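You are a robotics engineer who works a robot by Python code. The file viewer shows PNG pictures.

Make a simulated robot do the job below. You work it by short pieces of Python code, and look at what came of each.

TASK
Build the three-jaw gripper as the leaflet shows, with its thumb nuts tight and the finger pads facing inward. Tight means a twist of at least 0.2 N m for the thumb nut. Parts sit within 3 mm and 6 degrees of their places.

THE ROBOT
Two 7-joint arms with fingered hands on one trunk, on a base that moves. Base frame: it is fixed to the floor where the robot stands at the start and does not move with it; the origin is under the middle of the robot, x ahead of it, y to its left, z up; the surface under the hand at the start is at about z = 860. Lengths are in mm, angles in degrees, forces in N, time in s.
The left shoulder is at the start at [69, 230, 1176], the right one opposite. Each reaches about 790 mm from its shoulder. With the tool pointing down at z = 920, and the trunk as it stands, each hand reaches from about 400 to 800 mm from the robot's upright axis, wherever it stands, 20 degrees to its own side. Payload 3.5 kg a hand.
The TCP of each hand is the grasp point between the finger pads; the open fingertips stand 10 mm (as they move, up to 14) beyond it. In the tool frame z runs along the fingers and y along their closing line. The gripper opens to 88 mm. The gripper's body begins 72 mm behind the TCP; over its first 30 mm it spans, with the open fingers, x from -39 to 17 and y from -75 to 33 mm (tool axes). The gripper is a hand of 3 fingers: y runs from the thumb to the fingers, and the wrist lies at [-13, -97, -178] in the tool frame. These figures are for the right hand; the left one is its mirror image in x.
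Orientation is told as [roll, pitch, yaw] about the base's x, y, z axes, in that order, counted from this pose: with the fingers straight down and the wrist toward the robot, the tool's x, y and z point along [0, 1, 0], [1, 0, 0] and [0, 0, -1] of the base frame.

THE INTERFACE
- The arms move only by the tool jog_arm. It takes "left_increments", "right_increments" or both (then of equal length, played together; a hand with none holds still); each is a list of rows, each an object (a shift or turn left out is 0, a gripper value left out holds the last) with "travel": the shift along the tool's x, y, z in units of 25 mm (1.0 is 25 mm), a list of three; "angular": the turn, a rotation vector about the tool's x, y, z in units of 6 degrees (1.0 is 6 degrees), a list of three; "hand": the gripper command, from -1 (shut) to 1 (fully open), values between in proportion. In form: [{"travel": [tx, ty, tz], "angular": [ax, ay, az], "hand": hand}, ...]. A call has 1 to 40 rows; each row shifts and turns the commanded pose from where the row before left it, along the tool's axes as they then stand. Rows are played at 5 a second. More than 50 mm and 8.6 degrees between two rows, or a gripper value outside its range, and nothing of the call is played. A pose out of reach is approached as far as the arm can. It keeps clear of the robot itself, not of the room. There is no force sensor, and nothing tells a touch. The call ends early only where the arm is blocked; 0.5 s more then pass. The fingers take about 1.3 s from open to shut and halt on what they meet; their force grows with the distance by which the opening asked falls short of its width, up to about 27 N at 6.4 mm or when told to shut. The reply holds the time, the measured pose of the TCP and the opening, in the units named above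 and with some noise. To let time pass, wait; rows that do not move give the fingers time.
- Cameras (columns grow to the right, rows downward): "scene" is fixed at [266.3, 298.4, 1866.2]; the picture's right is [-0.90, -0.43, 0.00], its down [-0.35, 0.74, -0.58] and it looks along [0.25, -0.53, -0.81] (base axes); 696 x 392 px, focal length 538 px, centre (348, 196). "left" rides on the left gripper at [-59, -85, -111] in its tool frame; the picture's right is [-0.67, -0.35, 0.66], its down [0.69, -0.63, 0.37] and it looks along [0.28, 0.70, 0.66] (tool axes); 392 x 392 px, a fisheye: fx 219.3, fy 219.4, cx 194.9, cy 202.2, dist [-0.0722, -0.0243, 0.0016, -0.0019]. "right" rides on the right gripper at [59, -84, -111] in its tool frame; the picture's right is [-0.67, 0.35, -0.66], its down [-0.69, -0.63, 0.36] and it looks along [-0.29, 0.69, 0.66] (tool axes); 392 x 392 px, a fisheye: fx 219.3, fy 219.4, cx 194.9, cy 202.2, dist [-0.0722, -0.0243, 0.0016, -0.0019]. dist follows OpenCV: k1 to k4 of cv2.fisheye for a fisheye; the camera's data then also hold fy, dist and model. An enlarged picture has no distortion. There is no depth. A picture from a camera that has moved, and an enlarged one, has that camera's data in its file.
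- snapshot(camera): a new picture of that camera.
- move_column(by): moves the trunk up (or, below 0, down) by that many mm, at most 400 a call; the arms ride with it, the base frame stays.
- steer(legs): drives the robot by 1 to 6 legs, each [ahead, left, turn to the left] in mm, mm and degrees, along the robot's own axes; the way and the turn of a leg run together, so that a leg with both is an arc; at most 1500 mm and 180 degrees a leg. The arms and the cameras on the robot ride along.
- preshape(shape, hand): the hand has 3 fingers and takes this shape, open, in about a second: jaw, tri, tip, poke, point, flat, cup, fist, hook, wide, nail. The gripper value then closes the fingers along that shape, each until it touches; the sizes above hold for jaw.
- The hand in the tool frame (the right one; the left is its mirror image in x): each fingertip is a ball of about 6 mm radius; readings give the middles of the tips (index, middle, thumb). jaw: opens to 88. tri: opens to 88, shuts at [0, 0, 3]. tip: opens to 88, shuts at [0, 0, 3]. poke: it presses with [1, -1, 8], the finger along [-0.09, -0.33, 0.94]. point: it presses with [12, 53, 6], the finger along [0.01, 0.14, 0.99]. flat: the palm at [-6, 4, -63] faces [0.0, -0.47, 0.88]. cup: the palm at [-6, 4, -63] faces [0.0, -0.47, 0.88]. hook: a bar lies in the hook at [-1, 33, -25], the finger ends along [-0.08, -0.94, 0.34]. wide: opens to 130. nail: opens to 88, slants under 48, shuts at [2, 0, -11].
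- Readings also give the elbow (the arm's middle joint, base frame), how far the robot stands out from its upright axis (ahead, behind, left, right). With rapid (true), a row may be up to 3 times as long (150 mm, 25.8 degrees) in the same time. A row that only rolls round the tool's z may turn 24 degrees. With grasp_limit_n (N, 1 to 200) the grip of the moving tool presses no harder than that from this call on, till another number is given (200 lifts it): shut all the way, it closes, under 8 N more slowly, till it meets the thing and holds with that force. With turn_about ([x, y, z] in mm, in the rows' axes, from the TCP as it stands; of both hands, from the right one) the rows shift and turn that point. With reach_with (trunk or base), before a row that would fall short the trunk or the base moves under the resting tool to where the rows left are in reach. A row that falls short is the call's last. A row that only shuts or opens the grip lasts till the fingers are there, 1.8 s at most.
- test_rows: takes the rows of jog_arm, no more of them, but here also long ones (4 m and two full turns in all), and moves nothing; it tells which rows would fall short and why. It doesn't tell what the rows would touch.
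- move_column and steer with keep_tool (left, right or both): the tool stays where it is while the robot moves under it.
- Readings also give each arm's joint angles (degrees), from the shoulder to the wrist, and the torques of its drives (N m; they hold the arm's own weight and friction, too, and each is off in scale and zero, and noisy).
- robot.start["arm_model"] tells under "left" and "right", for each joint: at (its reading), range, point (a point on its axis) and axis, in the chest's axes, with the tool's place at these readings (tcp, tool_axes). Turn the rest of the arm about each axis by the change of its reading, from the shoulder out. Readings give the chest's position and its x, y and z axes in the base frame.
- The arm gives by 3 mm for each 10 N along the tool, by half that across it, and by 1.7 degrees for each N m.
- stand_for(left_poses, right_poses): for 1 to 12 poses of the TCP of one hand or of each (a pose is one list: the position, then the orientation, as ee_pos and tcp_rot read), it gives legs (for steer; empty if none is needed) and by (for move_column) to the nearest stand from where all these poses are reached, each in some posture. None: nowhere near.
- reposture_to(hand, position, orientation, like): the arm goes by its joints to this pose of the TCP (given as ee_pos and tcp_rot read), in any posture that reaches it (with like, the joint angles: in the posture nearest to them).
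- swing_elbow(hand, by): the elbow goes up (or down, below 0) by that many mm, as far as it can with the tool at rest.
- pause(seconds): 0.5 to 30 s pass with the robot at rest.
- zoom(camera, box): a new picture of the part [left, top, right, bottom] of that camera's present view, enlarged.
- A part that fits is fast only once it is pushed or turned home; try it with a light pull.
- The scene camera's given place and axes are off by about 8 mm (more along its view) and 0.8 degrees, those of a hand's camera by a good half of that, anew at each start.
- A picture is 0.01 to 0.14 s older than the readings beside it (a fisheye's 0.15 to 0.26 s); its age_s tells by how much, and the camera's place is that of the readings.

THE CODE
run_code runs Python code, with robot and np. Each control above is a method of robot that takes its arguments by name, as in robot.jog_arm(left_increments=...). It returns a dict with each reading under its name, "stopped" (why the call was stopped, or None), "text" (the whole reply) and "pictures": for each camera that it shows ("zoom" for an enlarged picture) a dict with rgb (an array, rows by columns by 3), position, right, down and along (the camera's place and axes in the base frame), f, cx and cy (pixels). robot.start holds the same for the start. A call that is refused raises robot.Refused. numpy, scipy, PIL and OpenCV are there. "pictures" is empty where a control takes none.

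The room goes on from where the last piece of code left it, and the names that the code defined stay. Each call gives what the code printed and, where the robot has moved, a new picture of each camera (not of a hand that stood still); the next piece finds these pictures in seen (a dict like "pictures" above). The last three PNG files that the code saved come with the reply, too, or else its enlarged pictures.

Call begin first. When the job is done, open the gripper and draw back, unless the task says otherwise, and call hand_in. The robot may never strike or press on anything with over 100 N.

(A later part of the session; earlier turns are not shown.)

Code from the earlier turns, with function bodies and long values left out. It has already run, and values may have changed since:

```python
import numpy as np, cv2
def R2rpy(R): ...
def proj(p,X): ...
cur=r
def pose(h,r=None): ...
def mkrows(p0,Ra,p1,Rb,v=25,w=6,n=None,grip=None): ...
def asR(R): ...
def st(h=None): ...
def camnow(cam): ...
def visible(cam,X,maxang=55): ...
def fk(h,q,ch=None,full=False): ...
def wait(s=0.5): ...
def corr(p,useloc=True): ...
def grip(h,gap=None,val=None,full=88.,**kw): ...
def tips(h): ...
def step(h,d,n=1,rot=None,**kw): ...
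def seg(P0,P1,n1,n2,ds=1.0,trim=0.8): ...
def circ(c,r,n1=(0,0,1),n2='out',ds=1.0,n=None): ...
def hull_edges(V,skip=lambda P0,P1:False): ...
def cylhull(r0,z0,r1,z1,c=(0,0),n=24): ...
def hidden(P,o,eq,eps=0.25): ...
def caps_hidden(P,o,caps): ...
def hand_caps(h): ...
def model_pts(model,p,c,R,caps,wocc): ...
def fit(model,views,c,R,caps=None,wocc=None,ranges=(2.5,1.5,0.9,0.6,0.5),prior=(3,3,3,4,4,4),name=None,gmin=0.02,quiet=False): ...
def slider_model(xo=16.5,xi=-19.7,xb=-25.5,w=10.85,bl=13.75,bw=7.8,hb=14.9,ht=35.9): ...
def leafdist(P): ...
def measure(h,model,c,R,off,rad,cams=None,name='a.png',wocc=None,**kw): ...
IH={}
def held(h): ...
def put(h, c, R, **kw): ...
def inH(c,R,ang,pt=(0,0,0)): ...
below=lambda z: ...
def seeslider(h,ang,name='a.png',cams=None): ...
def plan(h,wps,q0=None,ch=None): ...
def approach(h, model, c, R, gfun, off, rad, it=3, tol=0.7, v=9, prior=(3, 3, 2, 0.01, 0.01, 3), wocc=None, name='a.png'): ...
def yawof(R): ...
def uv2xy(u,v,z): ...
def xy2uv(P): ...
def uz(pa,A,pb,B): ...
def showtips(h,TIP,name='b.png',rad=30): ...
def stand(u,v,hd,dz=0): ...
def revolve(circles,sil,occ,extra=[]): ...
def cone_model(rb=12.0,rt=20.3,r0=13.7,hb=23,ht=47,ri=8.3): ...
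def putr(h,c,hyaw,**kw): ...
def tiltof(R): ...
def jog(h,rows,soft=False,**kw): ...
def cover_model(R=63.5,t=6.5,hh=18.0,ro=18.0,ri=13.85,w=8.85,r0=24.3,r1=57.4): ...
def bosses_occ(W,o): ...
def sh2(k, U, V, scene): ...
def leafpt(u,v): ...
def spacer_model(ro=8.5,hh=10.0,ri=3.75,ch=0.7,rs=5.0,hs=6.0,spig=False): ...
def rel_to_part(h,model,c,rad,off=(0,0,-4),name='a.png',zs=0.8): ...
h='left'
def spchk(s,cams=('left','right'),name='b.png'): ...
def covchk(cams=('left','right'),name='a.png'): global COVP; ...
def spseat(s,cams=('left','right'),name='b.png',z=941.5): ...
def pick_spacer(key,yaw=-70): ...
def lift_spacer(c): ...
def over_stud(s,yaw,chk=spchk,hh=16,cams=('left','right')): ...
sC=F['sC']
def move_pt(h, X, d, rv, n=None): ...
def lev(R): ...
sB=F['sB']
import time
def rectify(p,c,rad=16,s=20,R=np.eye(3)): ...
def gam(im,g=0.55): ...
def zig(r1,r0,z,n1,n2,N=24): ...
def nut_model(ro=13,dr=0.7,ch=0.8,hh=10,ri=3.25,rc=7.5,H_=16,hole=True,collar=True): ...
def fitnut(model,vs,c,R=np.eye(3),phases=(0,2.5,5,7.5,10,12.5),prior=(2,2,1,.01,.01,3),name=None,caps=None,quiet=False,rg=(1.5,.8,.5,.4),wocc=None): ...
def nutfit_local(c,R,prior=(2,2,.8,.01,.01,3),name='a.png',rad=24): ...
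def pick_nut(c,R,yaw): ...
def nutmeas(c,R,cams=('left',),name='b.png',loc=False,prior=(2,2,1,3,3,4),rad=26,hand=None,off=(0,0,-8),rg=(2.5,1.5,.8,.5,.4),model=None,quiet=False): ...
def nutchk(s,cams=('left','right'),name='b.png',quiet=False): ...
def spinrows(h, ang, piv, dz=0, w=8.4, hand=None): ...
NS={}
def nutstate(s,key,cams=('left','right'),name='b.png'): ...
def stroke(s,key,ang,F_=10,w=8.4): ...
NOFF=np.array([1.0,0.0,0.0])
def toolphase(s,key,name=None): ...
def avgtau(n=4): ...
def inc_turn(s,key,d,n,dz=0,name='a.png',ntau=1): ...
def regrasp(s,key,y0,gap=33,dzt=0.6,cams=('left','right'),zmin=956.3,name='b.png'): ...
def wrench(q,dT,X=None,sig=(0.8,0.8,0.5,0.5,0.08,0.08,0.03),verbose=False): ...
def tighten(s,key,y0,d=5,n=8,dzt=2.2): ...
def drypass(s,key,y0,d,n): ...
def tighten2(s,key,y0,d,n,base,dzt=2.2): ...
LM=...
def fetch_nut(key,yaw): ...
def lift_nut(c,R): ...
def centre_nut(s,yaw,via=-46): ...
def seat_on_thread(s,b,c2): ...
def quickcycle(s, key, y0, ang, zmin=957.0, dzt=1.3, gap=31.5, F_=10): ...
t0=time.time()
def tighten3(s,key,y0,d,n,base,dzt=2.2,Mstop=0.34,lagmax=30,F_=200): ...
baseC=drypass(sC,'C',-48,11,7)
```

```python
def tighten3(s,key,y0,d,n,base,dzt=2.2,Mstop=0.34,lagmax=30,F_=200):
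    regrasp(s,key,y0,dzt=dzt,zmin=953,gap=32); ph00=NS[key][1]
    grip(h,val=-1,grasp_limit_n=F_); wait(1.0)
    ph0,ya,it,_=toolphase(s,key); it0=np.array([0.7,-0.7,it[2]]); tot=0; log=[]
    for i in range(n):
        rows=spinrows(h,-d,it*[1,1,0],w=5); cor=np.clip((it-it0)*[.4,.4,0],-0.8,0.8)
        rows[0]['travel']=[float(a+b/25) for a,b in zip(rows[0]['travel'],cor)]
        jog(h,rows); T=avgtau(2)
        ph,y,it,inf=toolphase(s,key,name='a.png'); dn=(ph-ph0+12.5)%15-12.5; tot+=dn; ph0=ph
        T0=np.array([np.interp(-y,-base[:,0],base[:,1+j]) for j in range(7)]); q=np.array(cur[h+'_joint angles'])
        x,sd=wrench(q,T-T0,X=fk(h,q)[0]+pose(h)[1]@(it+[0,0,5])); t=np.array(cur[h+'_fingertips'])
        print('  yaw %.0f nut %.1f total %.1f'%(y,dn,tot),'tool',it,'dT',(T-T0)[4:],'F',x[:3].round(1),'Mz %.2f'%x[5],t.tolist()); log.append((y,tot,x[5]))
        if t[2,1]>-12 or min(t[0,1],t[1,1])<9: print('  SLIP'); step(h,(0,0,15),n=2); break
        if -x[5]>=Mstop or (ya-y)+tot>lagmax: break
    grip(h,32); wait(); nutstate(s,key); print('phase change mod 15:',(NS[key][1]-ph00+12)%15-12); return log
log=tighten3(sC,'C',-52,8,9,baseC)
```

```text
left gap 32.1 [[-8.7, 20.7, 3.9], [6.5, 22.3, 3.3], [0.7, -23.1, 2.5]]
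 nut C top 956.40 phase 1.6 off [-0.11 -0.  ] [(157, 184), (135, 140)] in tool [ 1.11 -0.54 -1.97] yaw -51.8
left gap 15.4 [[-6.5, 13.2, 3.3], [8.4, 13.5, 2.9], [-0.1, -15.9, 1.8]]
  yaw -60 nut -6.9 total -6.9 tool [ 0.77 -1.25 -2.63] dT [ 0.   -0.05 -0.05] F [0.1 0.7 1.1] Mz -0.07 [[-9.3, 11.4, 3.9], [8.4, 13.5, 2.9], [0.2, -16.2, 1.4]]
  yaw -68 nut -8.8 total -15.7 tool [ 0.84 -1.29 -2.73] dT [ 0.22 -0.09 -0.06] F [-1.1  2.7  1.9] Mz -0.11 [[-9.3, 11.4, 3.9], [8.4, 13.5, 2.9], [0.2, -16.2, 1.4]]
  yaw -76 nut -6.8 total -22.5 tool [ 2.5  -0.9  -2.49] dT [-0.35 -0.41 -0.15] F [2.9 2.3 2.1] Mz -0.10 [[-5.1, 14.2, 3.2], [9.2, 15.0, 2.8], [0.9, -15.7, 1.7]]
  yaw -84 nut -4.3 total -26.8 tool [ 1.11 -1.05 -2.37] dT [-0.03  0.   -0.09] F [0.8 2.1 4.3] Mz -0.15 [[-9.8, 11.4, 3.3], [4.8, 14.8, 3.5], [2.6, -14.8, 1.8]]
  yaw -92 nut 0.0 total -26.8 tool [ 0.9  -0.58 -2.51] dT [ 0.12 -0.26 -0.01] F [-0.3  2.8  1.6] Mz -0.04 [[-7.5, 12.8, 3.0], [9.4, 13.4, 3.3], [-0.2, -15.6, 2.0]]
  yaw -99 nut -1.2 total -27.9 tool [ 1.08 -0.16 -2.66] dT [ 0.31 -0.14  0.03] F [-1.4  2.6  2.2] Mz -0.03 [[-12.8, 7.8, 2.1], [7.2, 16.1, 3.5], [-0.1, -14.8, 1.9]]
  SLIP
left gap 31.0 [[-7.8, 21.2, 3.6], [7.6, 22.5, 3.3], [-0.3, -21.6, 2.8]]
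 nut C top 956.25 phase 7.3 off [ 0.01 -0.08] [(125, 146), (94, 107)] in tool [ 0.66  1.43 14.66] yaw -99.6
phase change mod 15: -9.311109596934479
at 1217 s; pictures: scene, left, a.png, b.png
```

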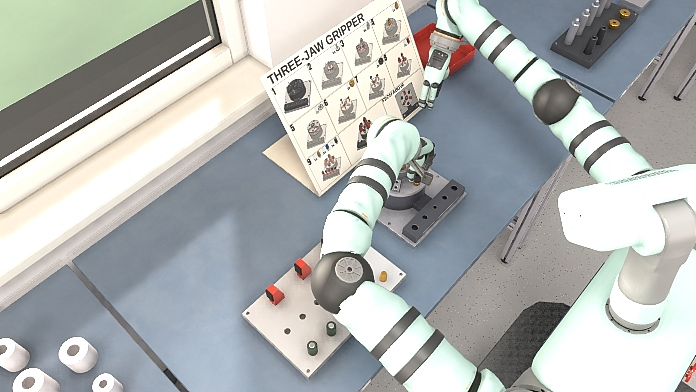

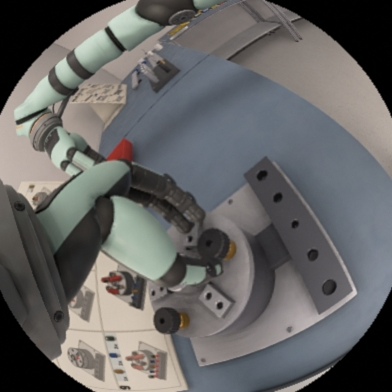

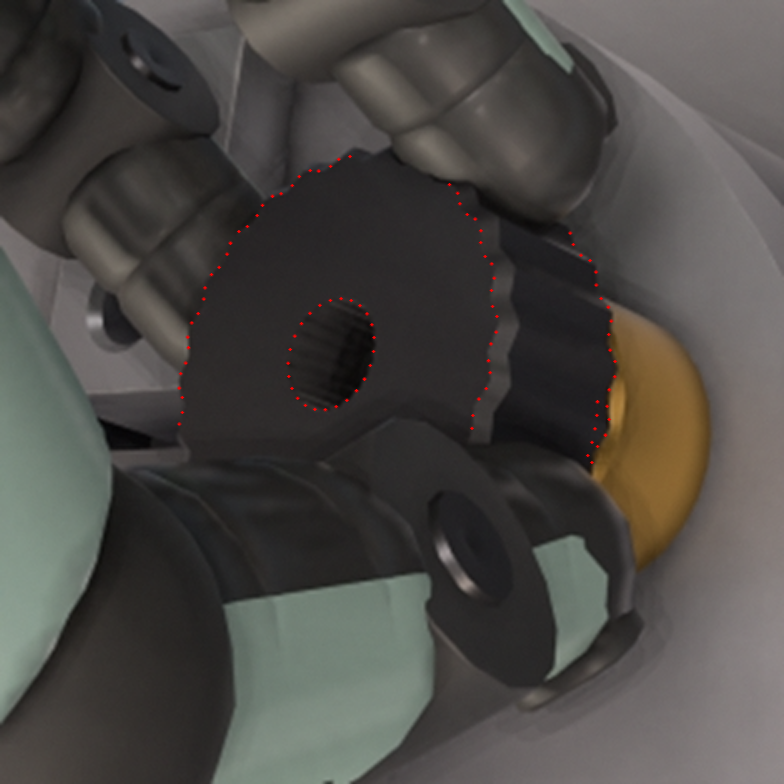

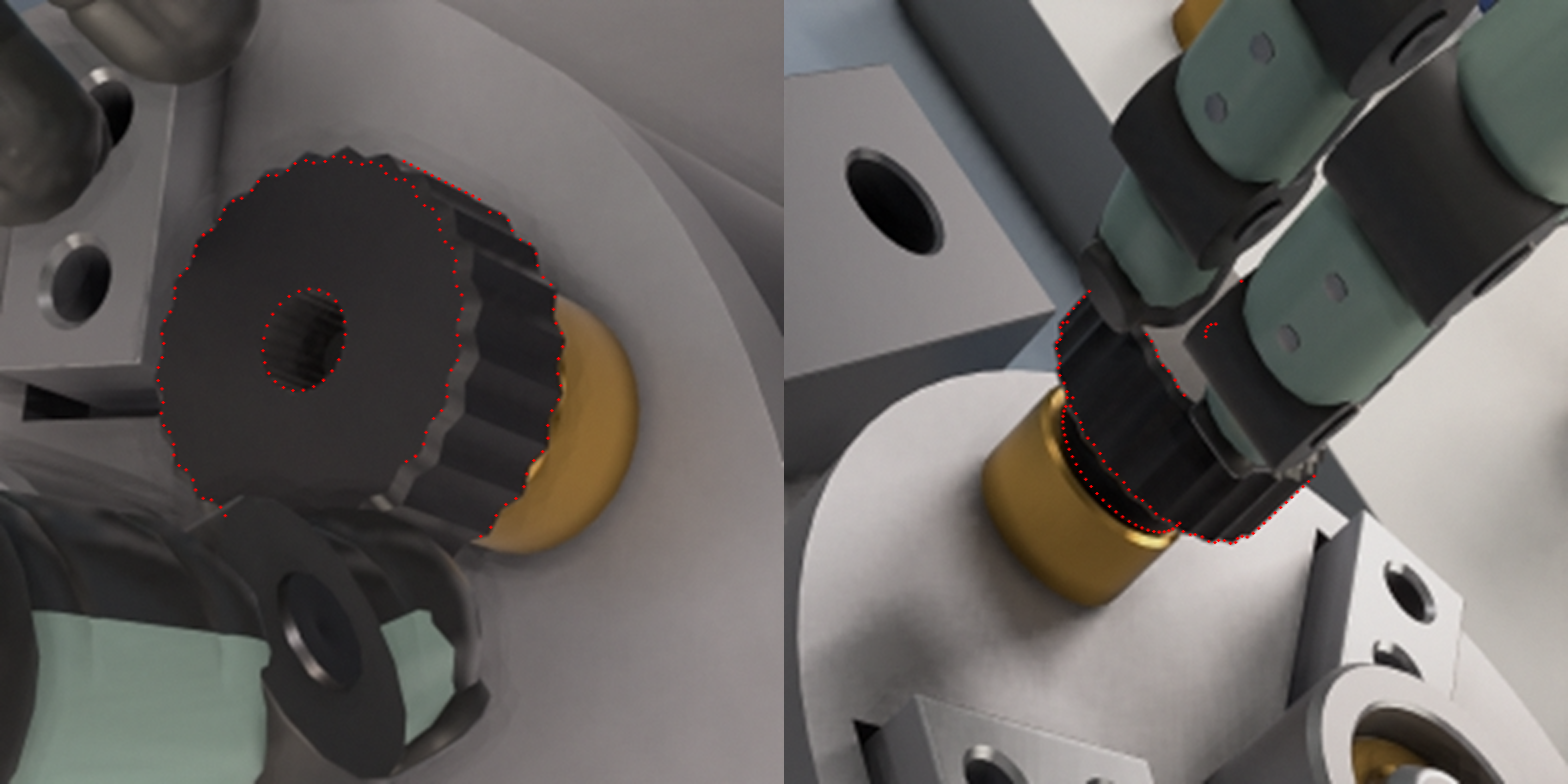

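```python
def twist(s,key,y0,ang,base,F_=22,dzt=2.2,w=8.4):
    regrasp(s,key,y0,dzt=dzt,zmin=953,gap=32,cams=(h,'right')); ph00=NS[key][1]
    grip(h,val=-1,grasp_limit_n=F_); wait(0.5)
    ph0,ya,it,_=toolphase(s,key); t0=cur[h+'_fingertips']
    jog(h,spinrows(h,-ang,it*[1,1,0],w=w)); Ta=np.array(cur[h+'_joint torques']); T=avgtau(1)
    ph,y,it,inf=toolphase(s,key,name='a.png')
    T0=np.array([np.interp(-y,-base[:,0],base[:,1+j]) for j in range(7)]); q=np.array(cur[h+'_joint angles']); t=np.array(cur[h+'_fingertips'])
    M=[wrench(q,TT-T0,X=fk(h,q)[0]+pose(h)[1]@(it+[0,0,5]))[0] for TT in (Ta,T)]
    print('  TWIST yaw %.0f phase change(mod15) %.1f'%(y,(ph-ph0+14)%15-14),'tool',it,'F',M[1][:3].round(1),'Mz %.2f %.2f'%(M[0][5],M[1][5]),t0,t.tolist())
    if t[2,1]>-10: print('  thumb slipped'); step(h,(0,0,15),n=2)
    grip(h,32); return M[1][5]
NS['C']=(956.25,NS['C'][1])
for i in range(3): twist(sC,'C',-62,40,baseC)
wait(); nutstate(sC,'C')
```

```text
left gap 31.0 [[-7.8, 21.2, 3.6], [7.6, 22.5, 3.3], [-0.3, -21.6, 2.8]]
 nut C top 956.32 phase 7.4 off [-0.02  0.01] [(147, 175), (105, 123)] in tool [ 0.55 -0.39 -2.41] yaw -62.1
left gap 18.3 [[-8.6, 13.9, 3.0], [6.5, 15.8, 2.9], [-0.3, -15.6, 2.4]]
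  TWIST yaw -102 phase change(mod15) -2.5 tool [ 1.15 -1.36 -2.85] F [-5.6  0.8  1.8] Mz -0.11 -0.09 [[-8.6, 13.9, 3.0], [7.5, 15.4, 3.2], [-0.3, -15.6, 2.4]] [[-7.0, 13.5, 4.5], [7.3, 14.2, 3.2], [-0.8, -15.3, 1.9]]
left gap 31.1 [[-6.6, 21.6, 4.2], [7.2, 21.7, 3.7], [0.4, -22.8, 3.0]]
left gap 30.9 [[-6.6, 21.6, 4.2], [7.2, 21.7, 3.7], [0.4, -22.8, 3.0]]
 nut C top 956.34 phase 5.3 off [-0.05 -0.06] [(149, 182), (103, 120)] in tool [ 1.25 -0.52 -1.45] yaw -62.0
left gap 16.1 [[-6.9, 13.9, 4.2], [7.9, 14.9, 3.5], [0.2, -16.3, 2.3]]
  TWIST yaw -102 phase change(mod15) 0.4 tool [ 2.76 -1.52 -1.85] F [ 0.9 -0.7  1.2] Mz -0.21 -0.13 [[-6.9, 13.9, 4.2], [7.0, 15.4, 3.0], [0.2, -16.3, 2.3]] [[-7.7, 12.4, 2.7], [8.1, 14.2, 2.7], [-4.2, -15.0, 2.2]]
left gap 31.0 [[-6.6, 21.6, 4.0], [7.6, 23.4, 3.4], [-0.9, -22.5, 2.9]]
left gap 30.8 [[-6.6, 21.6, 4.0], [7.6, 23.4, 3.4], [-0.9, -22.5, 2.9]]
 nut C top 956.26 phase 6.4 off [-0.07  0.01] [(147, 171), (113, 127)] in tool [ 0.81 -0.7  -2.04] yaw -61.9
left gap 17.1 [[-8.1, 13.5, 2.5], [6.4, 15.1, 3.0], [-1.4, -15.6, 2.3]]
  TWIST yaw -102 phase change(mod15) -1.4 tool [-0.14 -0.41 -3.04] F [-3.3  1.4  0.9] Mz -0.28 -0.21 [[-8.1, 13.5, 2.5], [6.4, 15.1, 3.0], [-1.4, -15.6, 2.3]] [[-8.1, 15.5, 3.4], [9.4, 13.9, 2.5], [-3.1, -15.7, 2.3]]
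left gap 31.8 [[-6.5, 21.2, 3.9], [7.0, 23.3, 3.0], [0.2, -23.2, 1.9]]
 nut C top 956.29 phase 3.5 off [-0.01  0.04] [(155, 184), (41, 43)] in tool [ 2.05  0.16 -1.82] yaw -102.0
at 1246 s; pictures: scene, left, a.png, b.png
```

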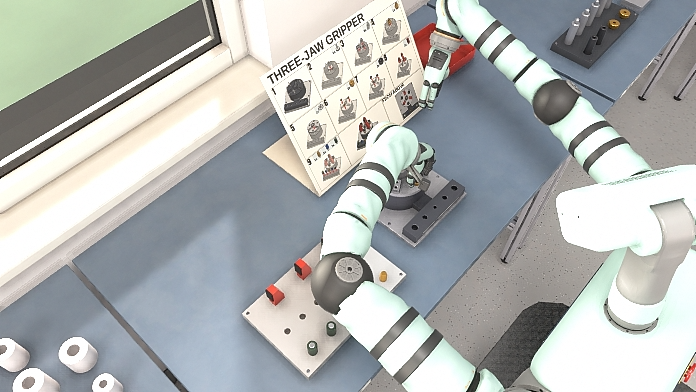

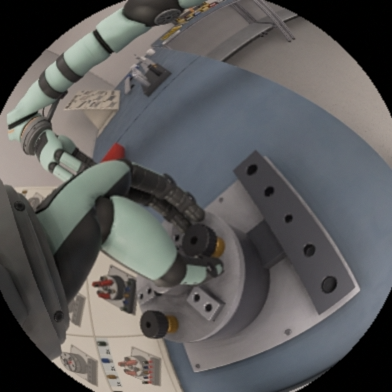

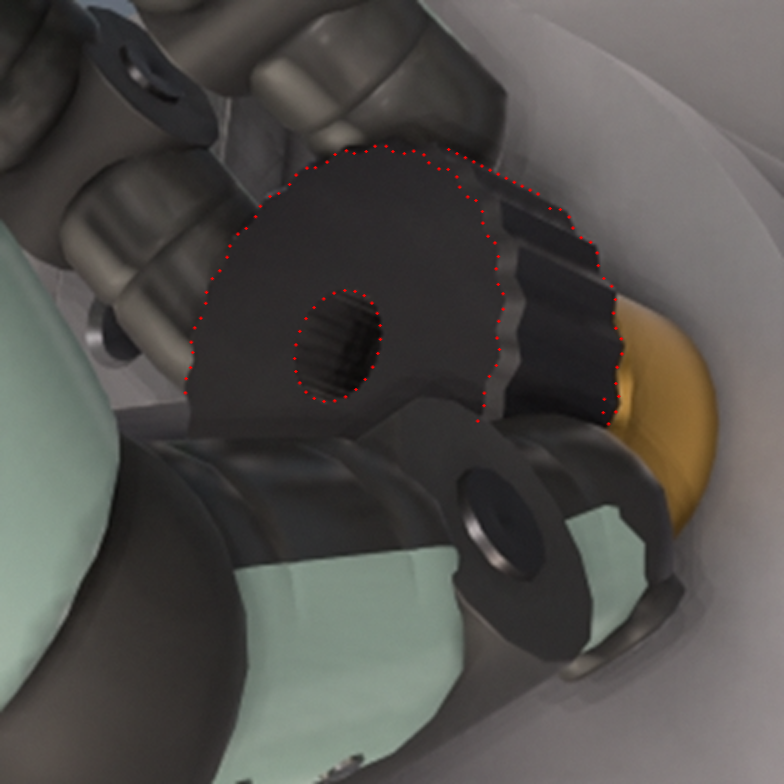

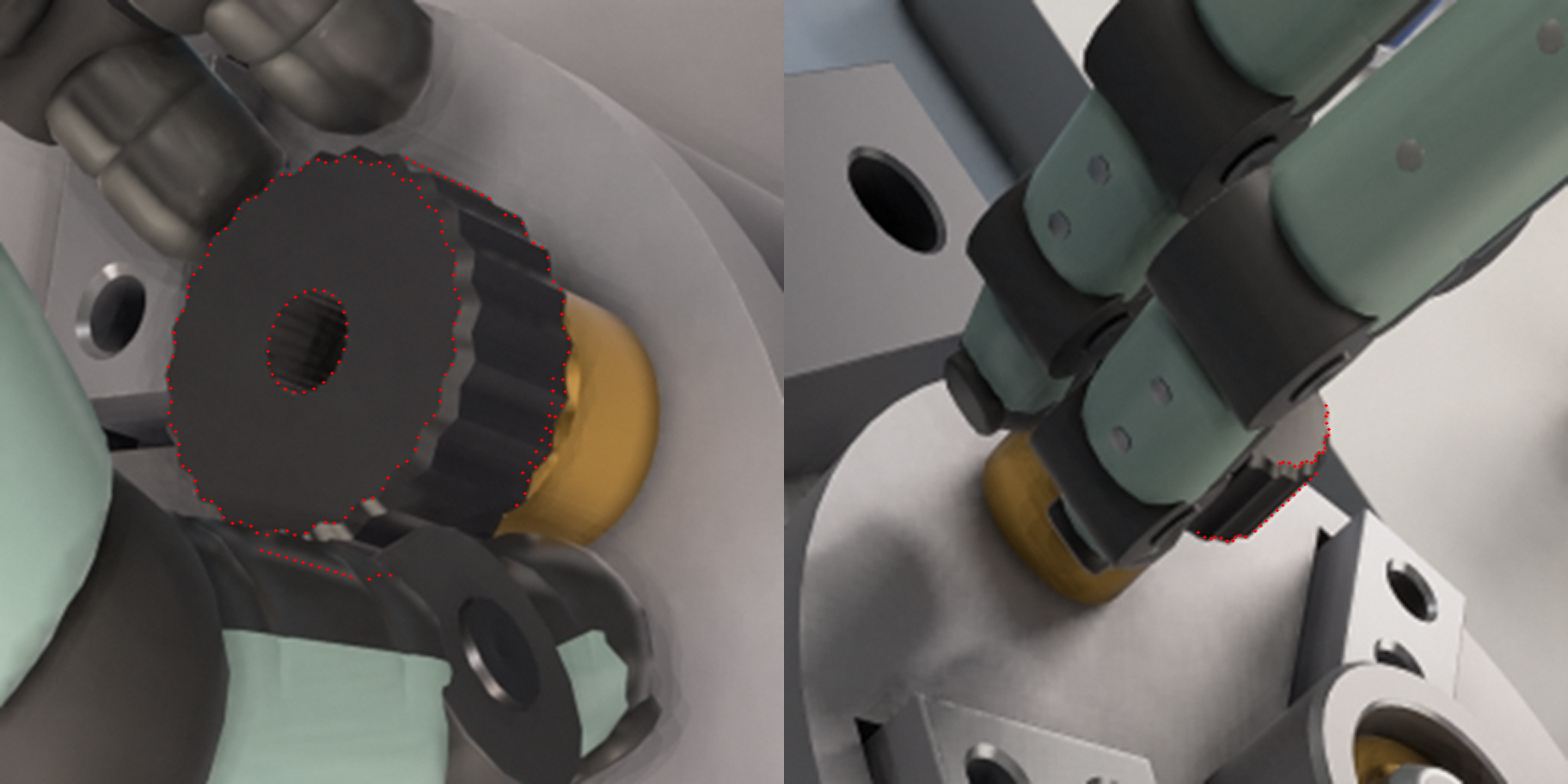

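```python
def tighten4(s,key,y0,d,n,base,dzt=2.4,Mstop=0.34,lagmax=34,F_=200,xo=0.0):
    global NOFF
    NOFF=np.array([xo+0.3,0,0]); regrasp(s,key,y0,dzt=dzt,zmin=953,gap=32); ph00=NS[key][1]
    grip(h,val=-1,grasp_limit_n=F_)
    ph0,ya,it,_=toolphase(s,key); it0=np.array([xo,-0.9,it[2]]); tot=0; log=[]
    for i in range(n):
        rows=spinrows(h,-d,it*[1,1,0],w=8.4); cor=np.clip((it-it0)*[.3,.3,0],-0.6,0.6)
        rows[0]['travel']=[float(a+b/25) for a,b in zip(rows[0]['travel'],cor)]
        jog(h,rows); T=np.array(cur[h+'_joint torques'])
        ph,y,it,inf=toolphase(s,key,name='a.png'); dn=(ph-ph0+12.5)%15-12.5; tot+=dn; ph0=ph
        T0=np.array([np.interp(-y,-base[:,0],base[:,1+j]) for j in range(7)]); q=np.array(cur[h+'_joint angles'])
        x,sd=wrench(q,T-T0,X=fk(h,q)[0]+pose(h)[1]@(it+[0,0,5])); t=np.array(cur[h+'_fingertips'])
        print('  yaw %.0f nut %.1f total %.1f'%(y,dn,tot),'tool',it,'dT',(T-T0)[4:],'F',x[:3].round(1),'Mz %.2f'%x[5],t.tolist()); log.append((y,tot,x[5]))
        if t[2,1]>-10: print('  THUMB SLIP'); step(h,(0,0,15),n=2); break
        if -x[5]>=Mstop or (ya-y)+tot>lagmax or min(t[0,1],t[1,1])<9: break
    grip(h,32); wait(); nutstate(s,key); print('phase change mod 15:',(NS[key][1]-ph00+12)%15-12); NOFF=np.array([1.0,0,0]); return log
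log=tighten4(sC,'C',-54,6,11,baseC)
```

```text
left gap 32.1 [[-6.5, 21.2, 3.9], [6.6, 21.5, 2.5], [0.2, -23.2, 1.9]]
 nut C top 956.22 phase 3.8 off [-0.11  0.03] [(156, 184), (136, 148)] in tool [ 0.41 -0.41 -2.  ] yaw -53.9
left gap 18.6 [[-7.3, 13.6, 4.5], [8.0, 14.7, 2.7], [0.7, -16.1, 2.2]]
  yaw -60 nut -0.9 total -0.9 tool [-0.42 -0.85 -2.67] dT [ 0.13  0.22 -0.01] F [ 0.3 -0.6 -0.4] Mz -0.13 [[-10.0, 13.9, 3.8], [8.1, 14.0, 2.9], [-1.3, -15.7, 1.8]]
  yaw -66 nut 0.2 total -0.7 tool [-0.44 -0.81 -2.86] dT [ 0.41  0.27 -0.01] F [-1.7  0.  -0.9] Mz -0.17 [[-7.4, 13.7, 4.1], [8.1, 14.0, 2.9], [-1.7, -16.1, 2.2]]
  yaw -72 nut -2.5 total -3.2 tool [-0.19 -0.72 -2.54] dT [ 0.41  0.29 -0.  ] F [-2.4  0.2  0.3] Mz -0.15 [[-6.7, 15.0, 4.5], [7.9, 13.1, 3.1], [-4.2, -14.5, 2.2]]
  yaw -77 nut -1.6 total -4.9 tool [-2.2  -0.51 -1.91] dT [ 0.8   0.32 -0.03] F [-4.8  0.2 -1.2] Mz -0.29 [[-6.2, 15.3, 3.1], [6.4, 13.0, 3.6], [-5.2, -14.7, 2.4]]
  yaw -83 nut -5.4 total -10.2 tool [-0.94 -1.48 -2.83] dT [ 0.8   0.4  -0.09] F [-5.  -0.5 -0.4] Mz -0.38 [[-6.7, 14.2, 3.2], [6.4, 13.0, 3.6], [-2.5, -15.7, 2.0]]
left gap 33.7 [[-6.9, 21.5, 2.8], [8.1, 22.3, 2.4], [0.0, -24.0, 2.4]]
Traceback (most recent call last):
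  File "code28", line 29, in localize
    p=look(cam,F[k],8); d=findcircle(p,F[k],RAD[k],search=search,s=8)
  File "code13", line 26, in look
    return corr(zc(cam,uv[0],uv[1],hw))
                ~~^^^^^^^^^^^^^^^^^^^^
  File "code28", line 18, in zc
    p=_zc0(cam,u,v,hw); p['t']=cur['time_s']; return p
  File "code12", line 8, in zc
    p=robot.zoom(camera=cam,box=box)['pictures']['zoom']
      ~~~~~~~~~~^^^^^^^^^^^^^^^^^^^^
Refused: 392.5919272033427 is not a number from 0 to 392
at 1256 s; pictures: scene, left, b.png, a.png
```

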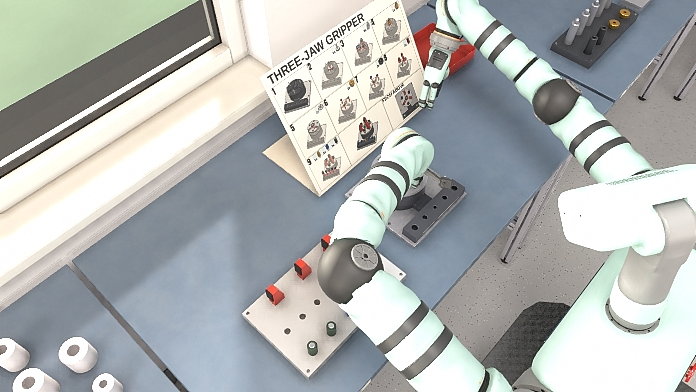

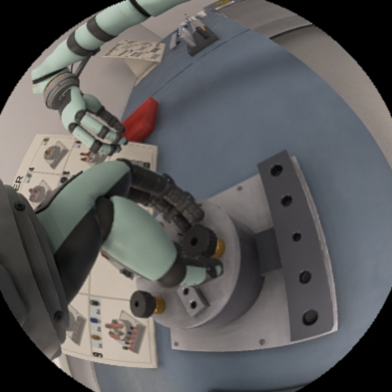

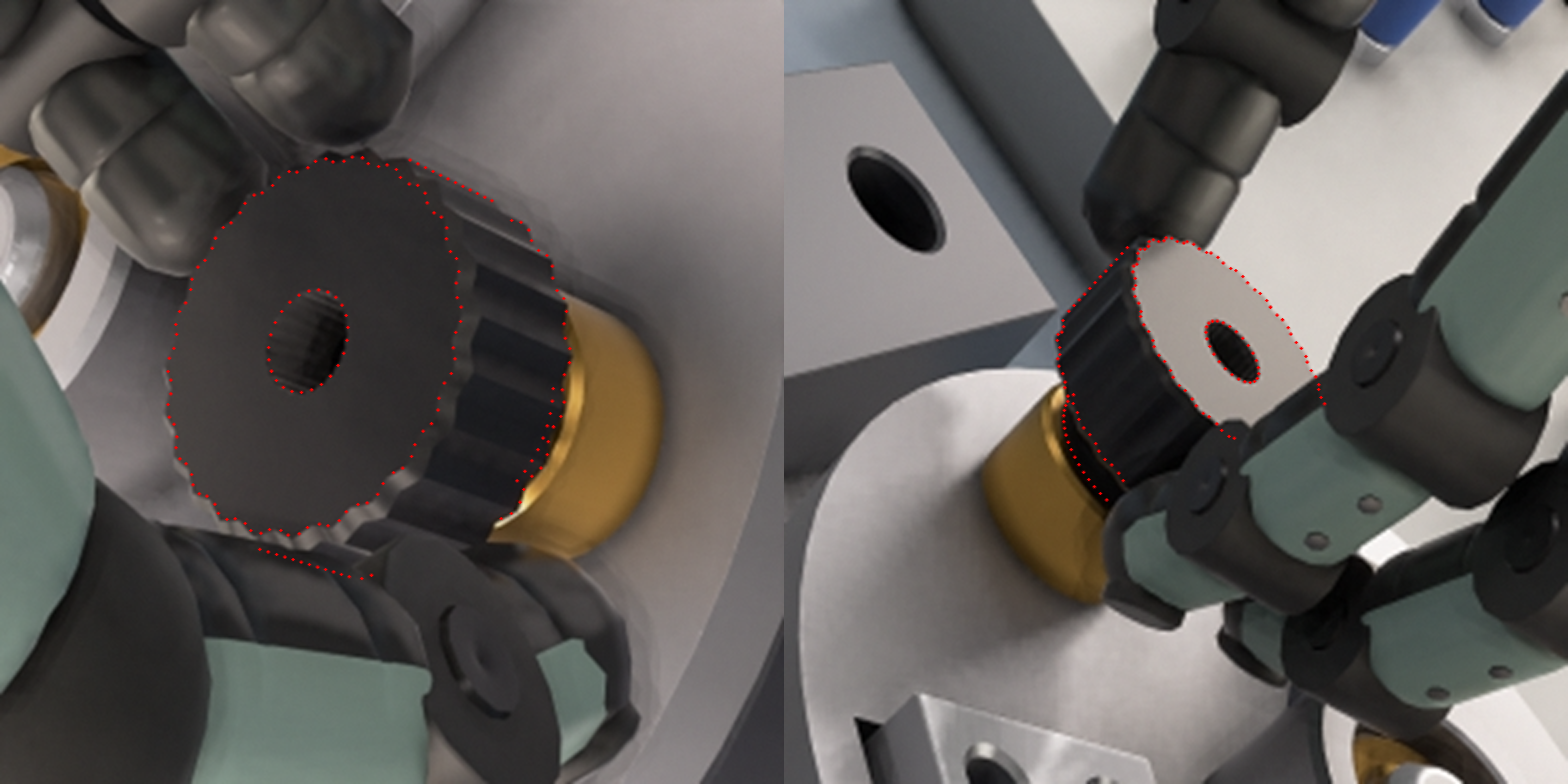

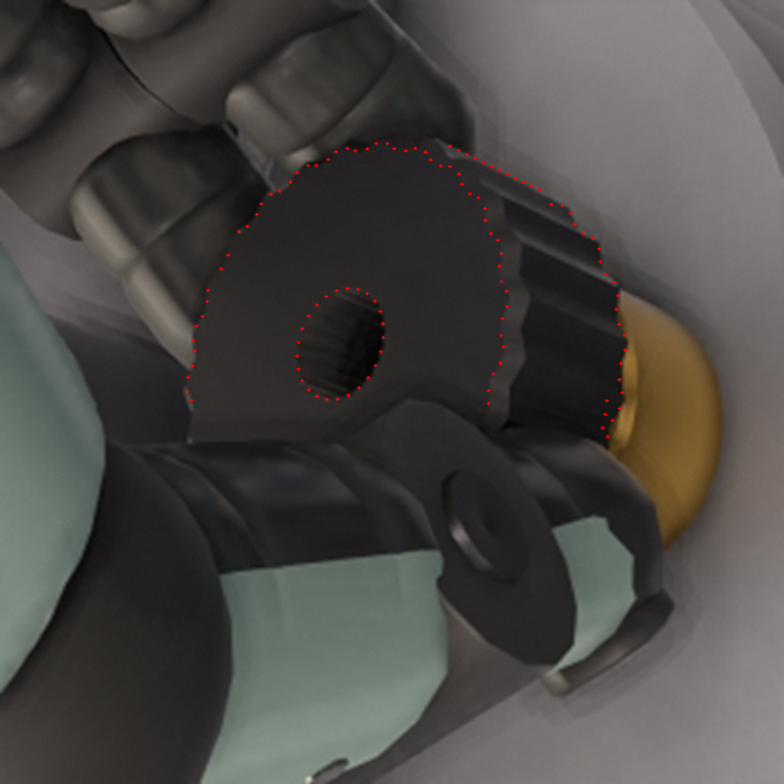

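```python
_visible0=visible
def visible(cam,X,maxang=58):
    if not _visible0(cam,X,maxang): return False
    c=corr(camnow(cam)); uv=proj(c,np.array(X))[0]; W_=696 if cam=='scene' else 392
    return 22<uv[0]<W_-22 and 22<uv[1]<392-22
log=tighten4(sC,'C',-54,6,11,baseC,Mstop=0.42)
log=tighten4(sC,'C',-54,6,11,baseC,Mstop=0.42)
```

```text
left gap 33.7 [[-6.9, 21.5, 2.8], [8.1, 22.3, 2.4], [-0.3, -23.3, 1.9]]
 nut C top 956.21 phase 5.3 off [-0.09 -0.01] [(157, 184), (139, 148)] in tool [-0.27 -0.22 -2.32] yaw -53.9
left gap 17.8 [[-6.7, 15.5, 2.5], [7.6, 14.0, 3.4], [0.0, -15.1, 2.6]]
  yaw -60 nut -1.2 total -1.2 tool [-0.79 -0.74 -2.92] dT [-0.06  0.28  0.04] F [ 0.9 -2.4 -0.1] Mz -0.03 [[-6.7, 15.5, 2.5], [9.2, 13.2, 3.2], [-2.2, -15.3, 2.4]]
  yaw -66 nut 0.2 total -1.1 tool [-1.06 -0.23 -3.17] dT [ 0.14  0.38 -0.08] F [-0.2 -1.1  0.7] Mz -0.26 [[-4.8, 14.7, 3.2], [10.5, 12.6, 3.2], [-3.0, -14.7, 1.8]]
  yaw -72 nut -3.1 total -4.1 tool [-0.08 -0.45 -2.99] dT [-0.1   0.52 -0.09] F [ 0.5 -2.9  0.6] Mz -0.23 [[-4.8, 14.7, 3.2], [10.5, 12.6, 3.2], [-3.8, -15.6, 2.0]]
  yaw -78 nut -12.5 total -16.6 tool [ 1.69 -0.53 -2.55] dT [-0.14 -0.24 -0.27] F [1.4 2.1 1.7] Mz -0.35 [[-4.8, 14.7, 3.2], [10.5, 12.6, 3.2], [-3.0, -15.3, 1.9]]
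  yaw -84 nut -0.7 total -17.3 tool [ 0.41 -0.44 -3.17] dT [-0.31 -0.02 -0.29] F [ 2.4 -1.2 -0.3] Mz -0.35 [[-4.8, 14.7, 3.2], [10.5, 12.6, 3.2], [1.2, -14.5, 1.4]]
  yaw -90 nut -7.0 total -24.4 tool [ 0.61 -0.57 -3.26] dT [-0.33  0.04 -0.31] F [ 2.8 -1.1  0.4] Mz -0.38 [[-4.8, 14.7, 3.2], [10.5, 12.6, 3.2], [1.8, -14.8, 2.0]]
  yaw -96 nut -5.2 total -29.6 tool [ 0.46 -0.55 -2.96] dT [-0.3   0.18 -0.32] F [ 2.7 -2.1  0.4] Mz -0.38 [[-4.8, 14.7, 3.2], [10.5, 12.6, 3.2], [1.8, -14.8, 2.0]]
  yaw -101 nut -5.1 total -34.7 tool [ 0.29 -0.89 -3.2 ] dT [-0.6   0.19 -0.34] F [ 4.3 -2.2  1.3] Mz -0.31 [[-4.8, 14.7, 3.2], [10.5, 12.6, 3.2], [1.8, -14.8, 2.0]]
  yaw -108 nut -3.2 total -37.9 tool [-0.58 -2.35 -3.36] dT [ 0.15 -1.71  0.06] F [-1.6 11.9  1.1] Mz -0.02 [[-4.9, 13.3, 2.9], [9.0, 9.4, 0.9], [14.1, -2.1, -4.4]]
  THUMB SLIP
left gap 28.7 [[-6.7, 22.2, 3.9], [6.5, 21.6, 4.4], [0.0, -23.0, 2.9]]
 nut C top 956.18 phase 13.4 off [-0.06 -0.12] [(126, 145), (103, 115)] in tool [ 1.34 -0.57 12.17] yaw -108.1
phase change mod 15: -6.873631292878315
left gap 28.7 [[-6.7, 22.2, 3.9], [6.5, 21.6, 4.4], [0.0, -23.0, 2.9]]
 nut C top 956.21 phase 13.5 off [-0.11 -0.02] [(162, 185), (137, 151)] in tool [ 0.6  -0.64 -2.76] yaw -53.7
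left gap 13.9 [[-9.1, 13.3, 3.8], [7.7, 14.5, 3.1], [-0.7, -14.8, 2.2]]
  yaw -60 nut -0.3 total -0.3 tool [-0.47 -0.51 -3.86] dT [-0.03 -0.34 -0.17] F [2.  2.  0.4] Mz -0.21 [[-9.1, 13.3, 3.8], [5.5, 14.6, 3.1], [-3.6, -15.4, 2.7]]
  yaw -66 nut -1.1 total -1.3 tool [ 0.42 -0.42 -3.31] dT [-0.17 -0.17 -0.08] F [ 3.1  0.1 -0.4] Mz -0.13 [[-7.1, 13.5, 4.6], [5.7, 14.3, 2.9], [-5.3, -15.1, 2.3]]
  yaw -71 nut -0.3 total -1.6 tool [-0.2  -1.27 -3.98] dT [ 0.22 -0.11 -0.18] F [-0.9  3.1  1.7] Mz -0.31 [[-7.1, 13.5, 4.6], [6.7, 13.8, 3.1], [-5.7, -14.8, 1.5]]
  yaw -78 nut -2.7 total -4.3 tool [ 0.06 -0.87 -3.39] dT [ 0.23  0.08 -0.2 ] F [-1.3  2.1  3.1] Mz -0.38 [[-6.9, 15.3, 3.9], [6.7, 13.8, 3.1], [-5.5, -15.8, 2.4]]
  yaw -83 nut -0.1 total -4.5 tool [-1.21 -1.43 -4.04] dT [ 0.32  0.06 -0.18] F [-2.2  1.   0.5] Mz -0.35 [[-6.9, 15.3, 3.9], [7.2, 13.1, 2.8], [-5.5, -15.8, 2.4]]
  yaw -89 nut -6.1 total -10.6 tool [-0.87 -1.02 -4.  ] dT [ 0.6   0.1  -0.19] F [-3.6  1.   0.9] Mz -0.44 [[-6.9, 15.3, 3.9], [7.4, 13.9, 3.0], [-2.8, -15.1, 1.8]]
left gap 33.8 [[-7.0, 21.7, 3.8], [7.1, 23.7, 3.2], [-1.3, -23.3, 1.6]]
 nut C top 956.52 phase 1.7 off [-0.15  0.21] [(159, 187), (0, 0)] in tool [ 1.58 -0.08 -2.99] yaw -89.8
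phase change mod 15: -11.751254368823911
at 1282 s; pictures: scene, left, a.png, b.png
```

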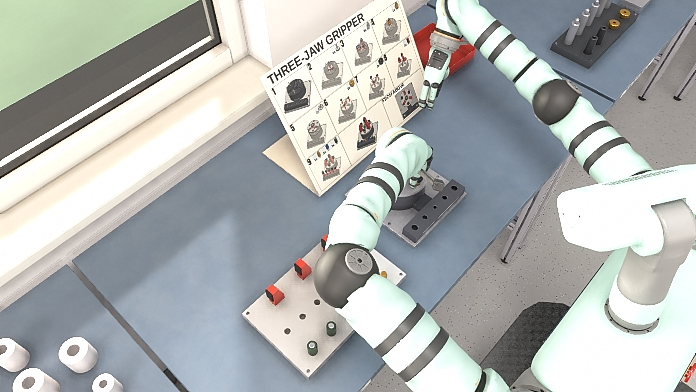

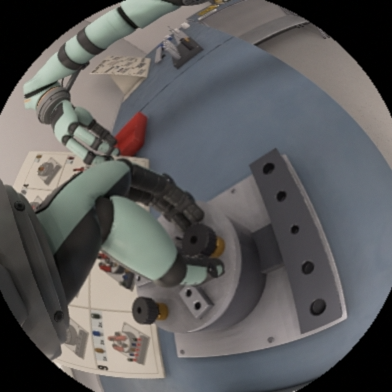

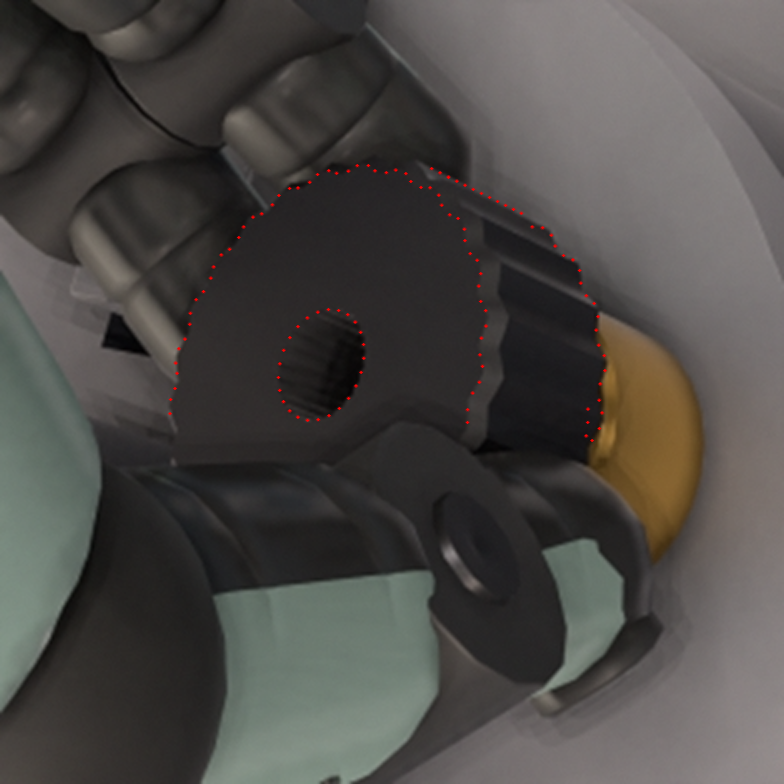

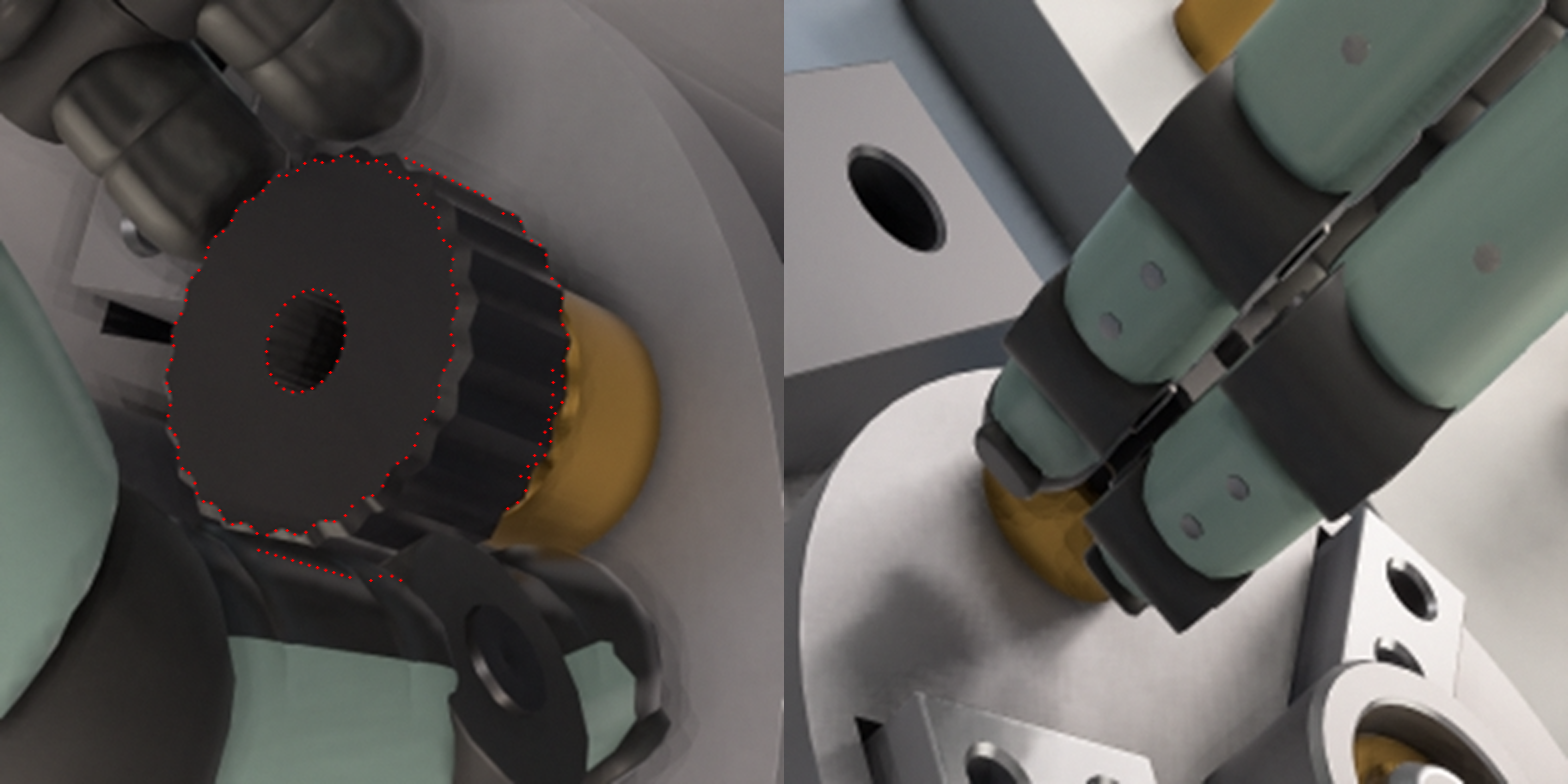

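```python
NOFF=np.array([1.0,0,0])
step(h,(0,0,38),n=4); wait()
LM=[k for k in LM if k!='sC']
nutstate(sC,'C')
c,R=fetch_nut('nut1',-75); st(h)
```

```text
nut C top 956.13 phase 1.8 off [-0.08 -0.01] [(140, 161), (212, 218)] in tool [ 0.92 -1.16 37.2 ] yaw -89.7
left gap 37.5 [[-7.7, 25.1, 3.1], [7.1, 24.3, 2.9], [-0.2, -24.9, 1.3]]
left at [ 515.71 -157.28  991.18] [ -0.08  -0.04 -75.12] err [-0.81  1.82  1.18] q [115.3, 76.9, -93.4, 110.4, 125.5, -51.8, 8.4]
left at [ 517.52 -161.75  915.79] [ -0.06   0.04 -75.21] err [ 1.   -2.64 -2.21] q [108.7, 73.6, -97.9, 111.7, 113.0, -40.7, 8.8]
loc left ['TNR', 'bl1', 'bl2', 'm1'] rot [-0.01  0.03 -0.03] shift [-3.93  2.04  0.07] res 0.11
fit [ 516.17 -158.66  894.94] rpy [-0.   -0.   16.69] inl [(137, 146)] sd [0.26 0.24 0.46 0.01 0.01 0.62]
  err [ -0.86   3.68 -10.94]
fit [ 516.89 -159.69  895.66] rpy [ 0.   -0.   16.69] inl [(159, 168)] sd [0.25 0.23 0.39 0.01 0.01 0.54]
  err [-1.44 -0.08 -1.76]
fit [ 515.62 -159.01  894.71] rpy [ 0.   -0.   31.65] inl [(156, 169)] sd [0.26 0.23 0.4  0.01 0.01 0.55]
  err [ -0.39   0.   -11.34]
fit [ 517.58 -158.14  894.9 ] rpy [ 0.   -0.   31.71] inl [(175, 197)] sd [0.26 0.22 0.36 0.01 0.01 0.53]
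  err [ 0.19 -0.93  0.98]
fit [ 515.91 -159.14  894.3 ] rpy [ 0.   -0.   31.81] inl [(175, 195)] sd [0.25 0.22 0.35 0.01 0.01 0.53]
in tool [ 0.09  1.04 -1.39]
left [517.2, -156.0, 892.8] [0.0, 0.0, -75.1] gap 38.2 q [106.0, 73.3, -98.6, 112.1, 109.1, -38.0, 8.9] elb [401.3, 194.3, 1167.4] chest [18.1, -150.4, 1083.6]
at 1295 s; pictures: scene, left, b.png, a.png
```

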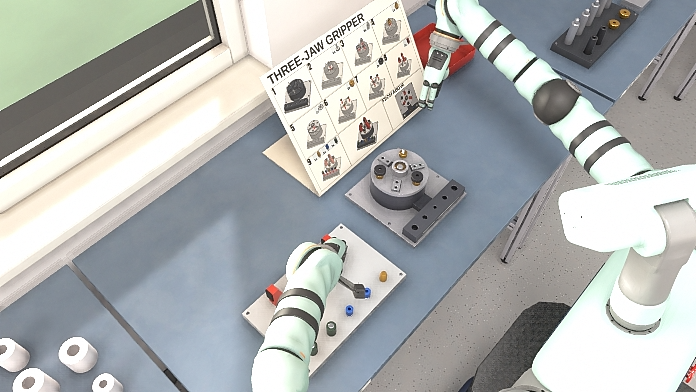

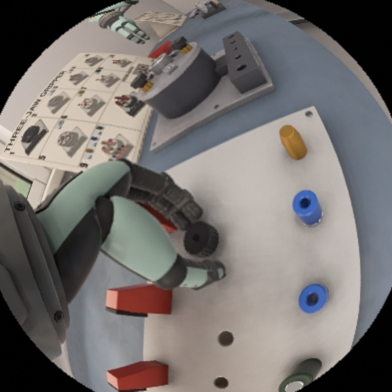

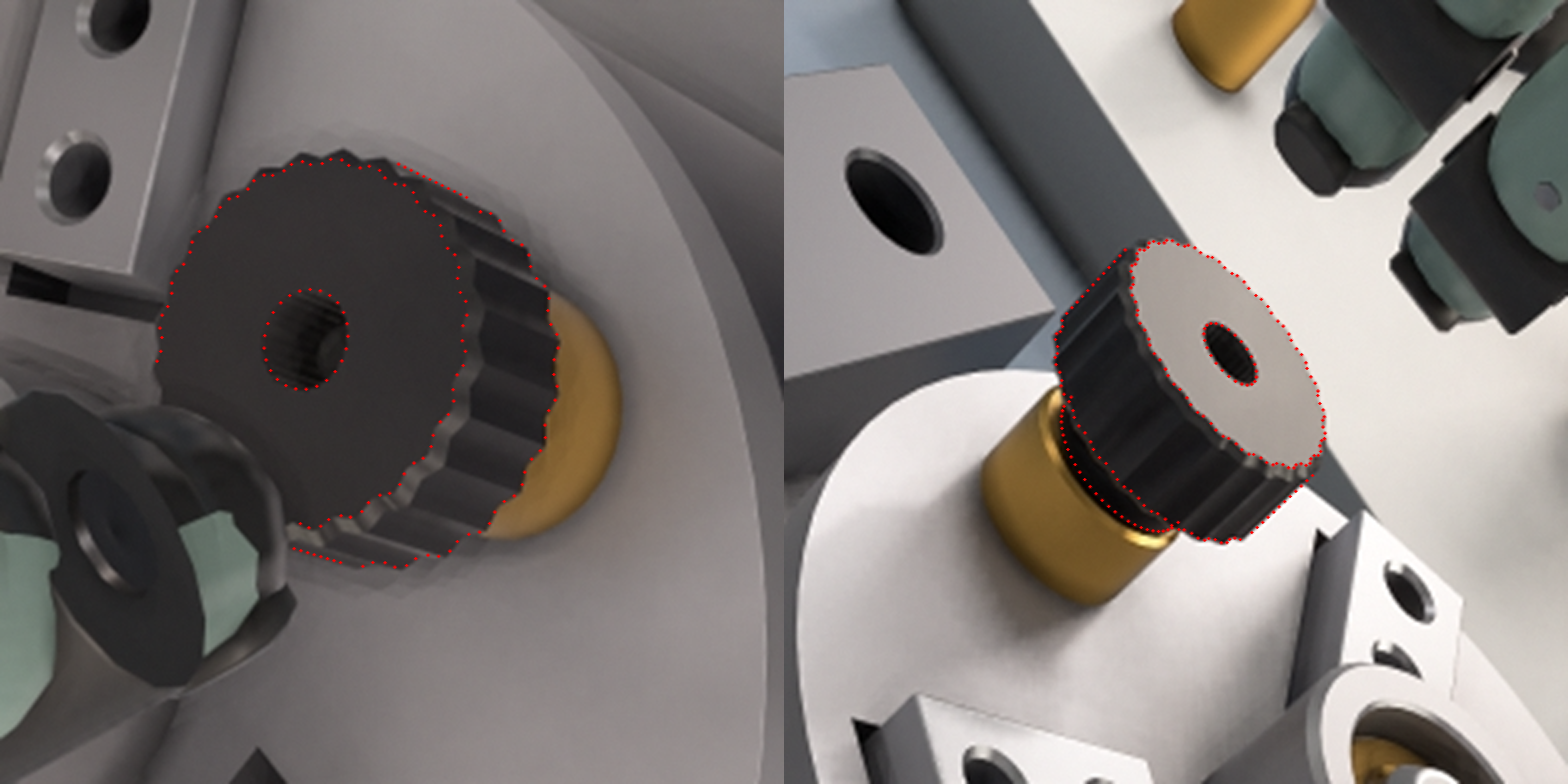

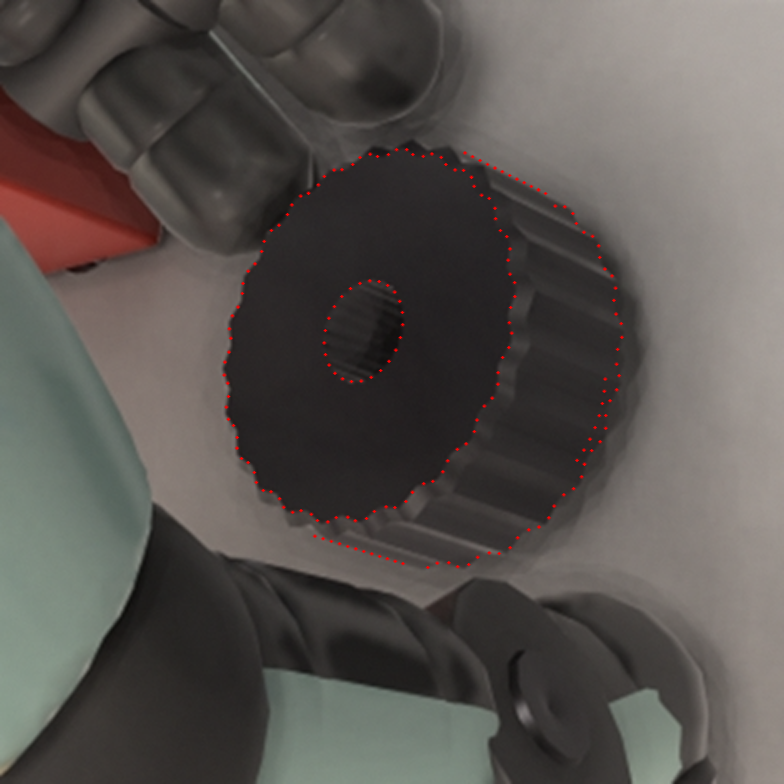

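```python
lift_nut(c,R)
putr(h,(500,-380,995),-46,it=1)
b,c2,R2=centre_nut(sB,-4,via=-30); st(h)
print(robot.test_rows(left_increments=spinrows(h,-100,IH[h][0]))['text'][:400])
```

```text
left gap 20.8 [[-7.0, 15.9, 2.8], [6.7, 16.0, 3.0], [-0.7, -16.7, 2.1]]
left gap 20.9 [[-7.0, 15.9, 2.8], [6.7, 16.0, 3.0], [0.2, -16.2, 1.8]]
left gap 20.9 [[-7.0, 15.9, 2.8], [7.0, 15.2, 2.8], [0.2, -16.2, 1.8]]
fit [ 515.87 -155.98  991.16] rpy [ 0.45 -0.78 34.35] inl [(118, 132)] sd [0.36 0.36 0.54 0.9  0.68 0.84]
  in hand [-0.29 -0.32 -1.84] z in tool [ -0.55   0.67 -57.29]
left at [ 501.3  -381.46  992.61] [ -0.6   -0.28 -46.06] err [ 0.87 -1.41 -0.55] q [132.1, 33.6, -105.2, 86.5, 106.3, -51.9, 70.9]
left at [ 504.28 -460.16  989.98] [ -0.42  -0.81 -29.9 ] err [ 1.3  -0.3  -0.18] q [134.5, 13.1, -109.0, 61.6, 116.5, -61.4, 83.1]
left at [ 501.56 -459.75  981.52] [-0.83 -0.71 -3.75] err [-1.35 -0.07  1.36] q [123.7, 5.5, -87.8, 50.6, 105.7, -97.1, 116.2]
left at [ 502.8  -459.37  970.21] [-0.8  -0.76 -3.91] err [-0.11  0.31  0.06] q [122.6, 5.2, -88.4, 51.0, 104.4, -96.0, 116.6]
fit [ 502.81 -460.46  971.01] rpy [  0.2   -0.26 106.62] inl [(105, 116), (146, 160)] sd [0.08 0.09 0.08 0.35 0.48 0.63]
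  in hand [-0.29  0.07 -1.31] z in tool [ -0.91   0.94 -57.29]
bottom [ 0.19 -0.48  3.45] top z 971.01 tilt [-0.2  -0.27] hand yaw [-0.74 -0.65 -3.99]
bottom [0.12 0.57 2.65] top z 970.21 tilt [-0.16 -0.27] hand yaw [-0.81 -0.72 -4.  ]
left [503.5, -458.6, 968.9] [-0.8, -0.7, -4.0] gap 21.1 q [122.5, 5.3, -88.4, 51.2, 104.4, -96.0, 116.7] elb [353.7, -151.4, 1164.2] chest [19.0, -152.8, 1081.8]
every row is in reach
left fingertips at the last pose, as now bent (base frame): [[492.0, -473.0, 965.0], [506.0, -475.0, 965.0], [506.0, -443.0, 966.0]]
at 1309 s; pictures: scene, left, b.png
```

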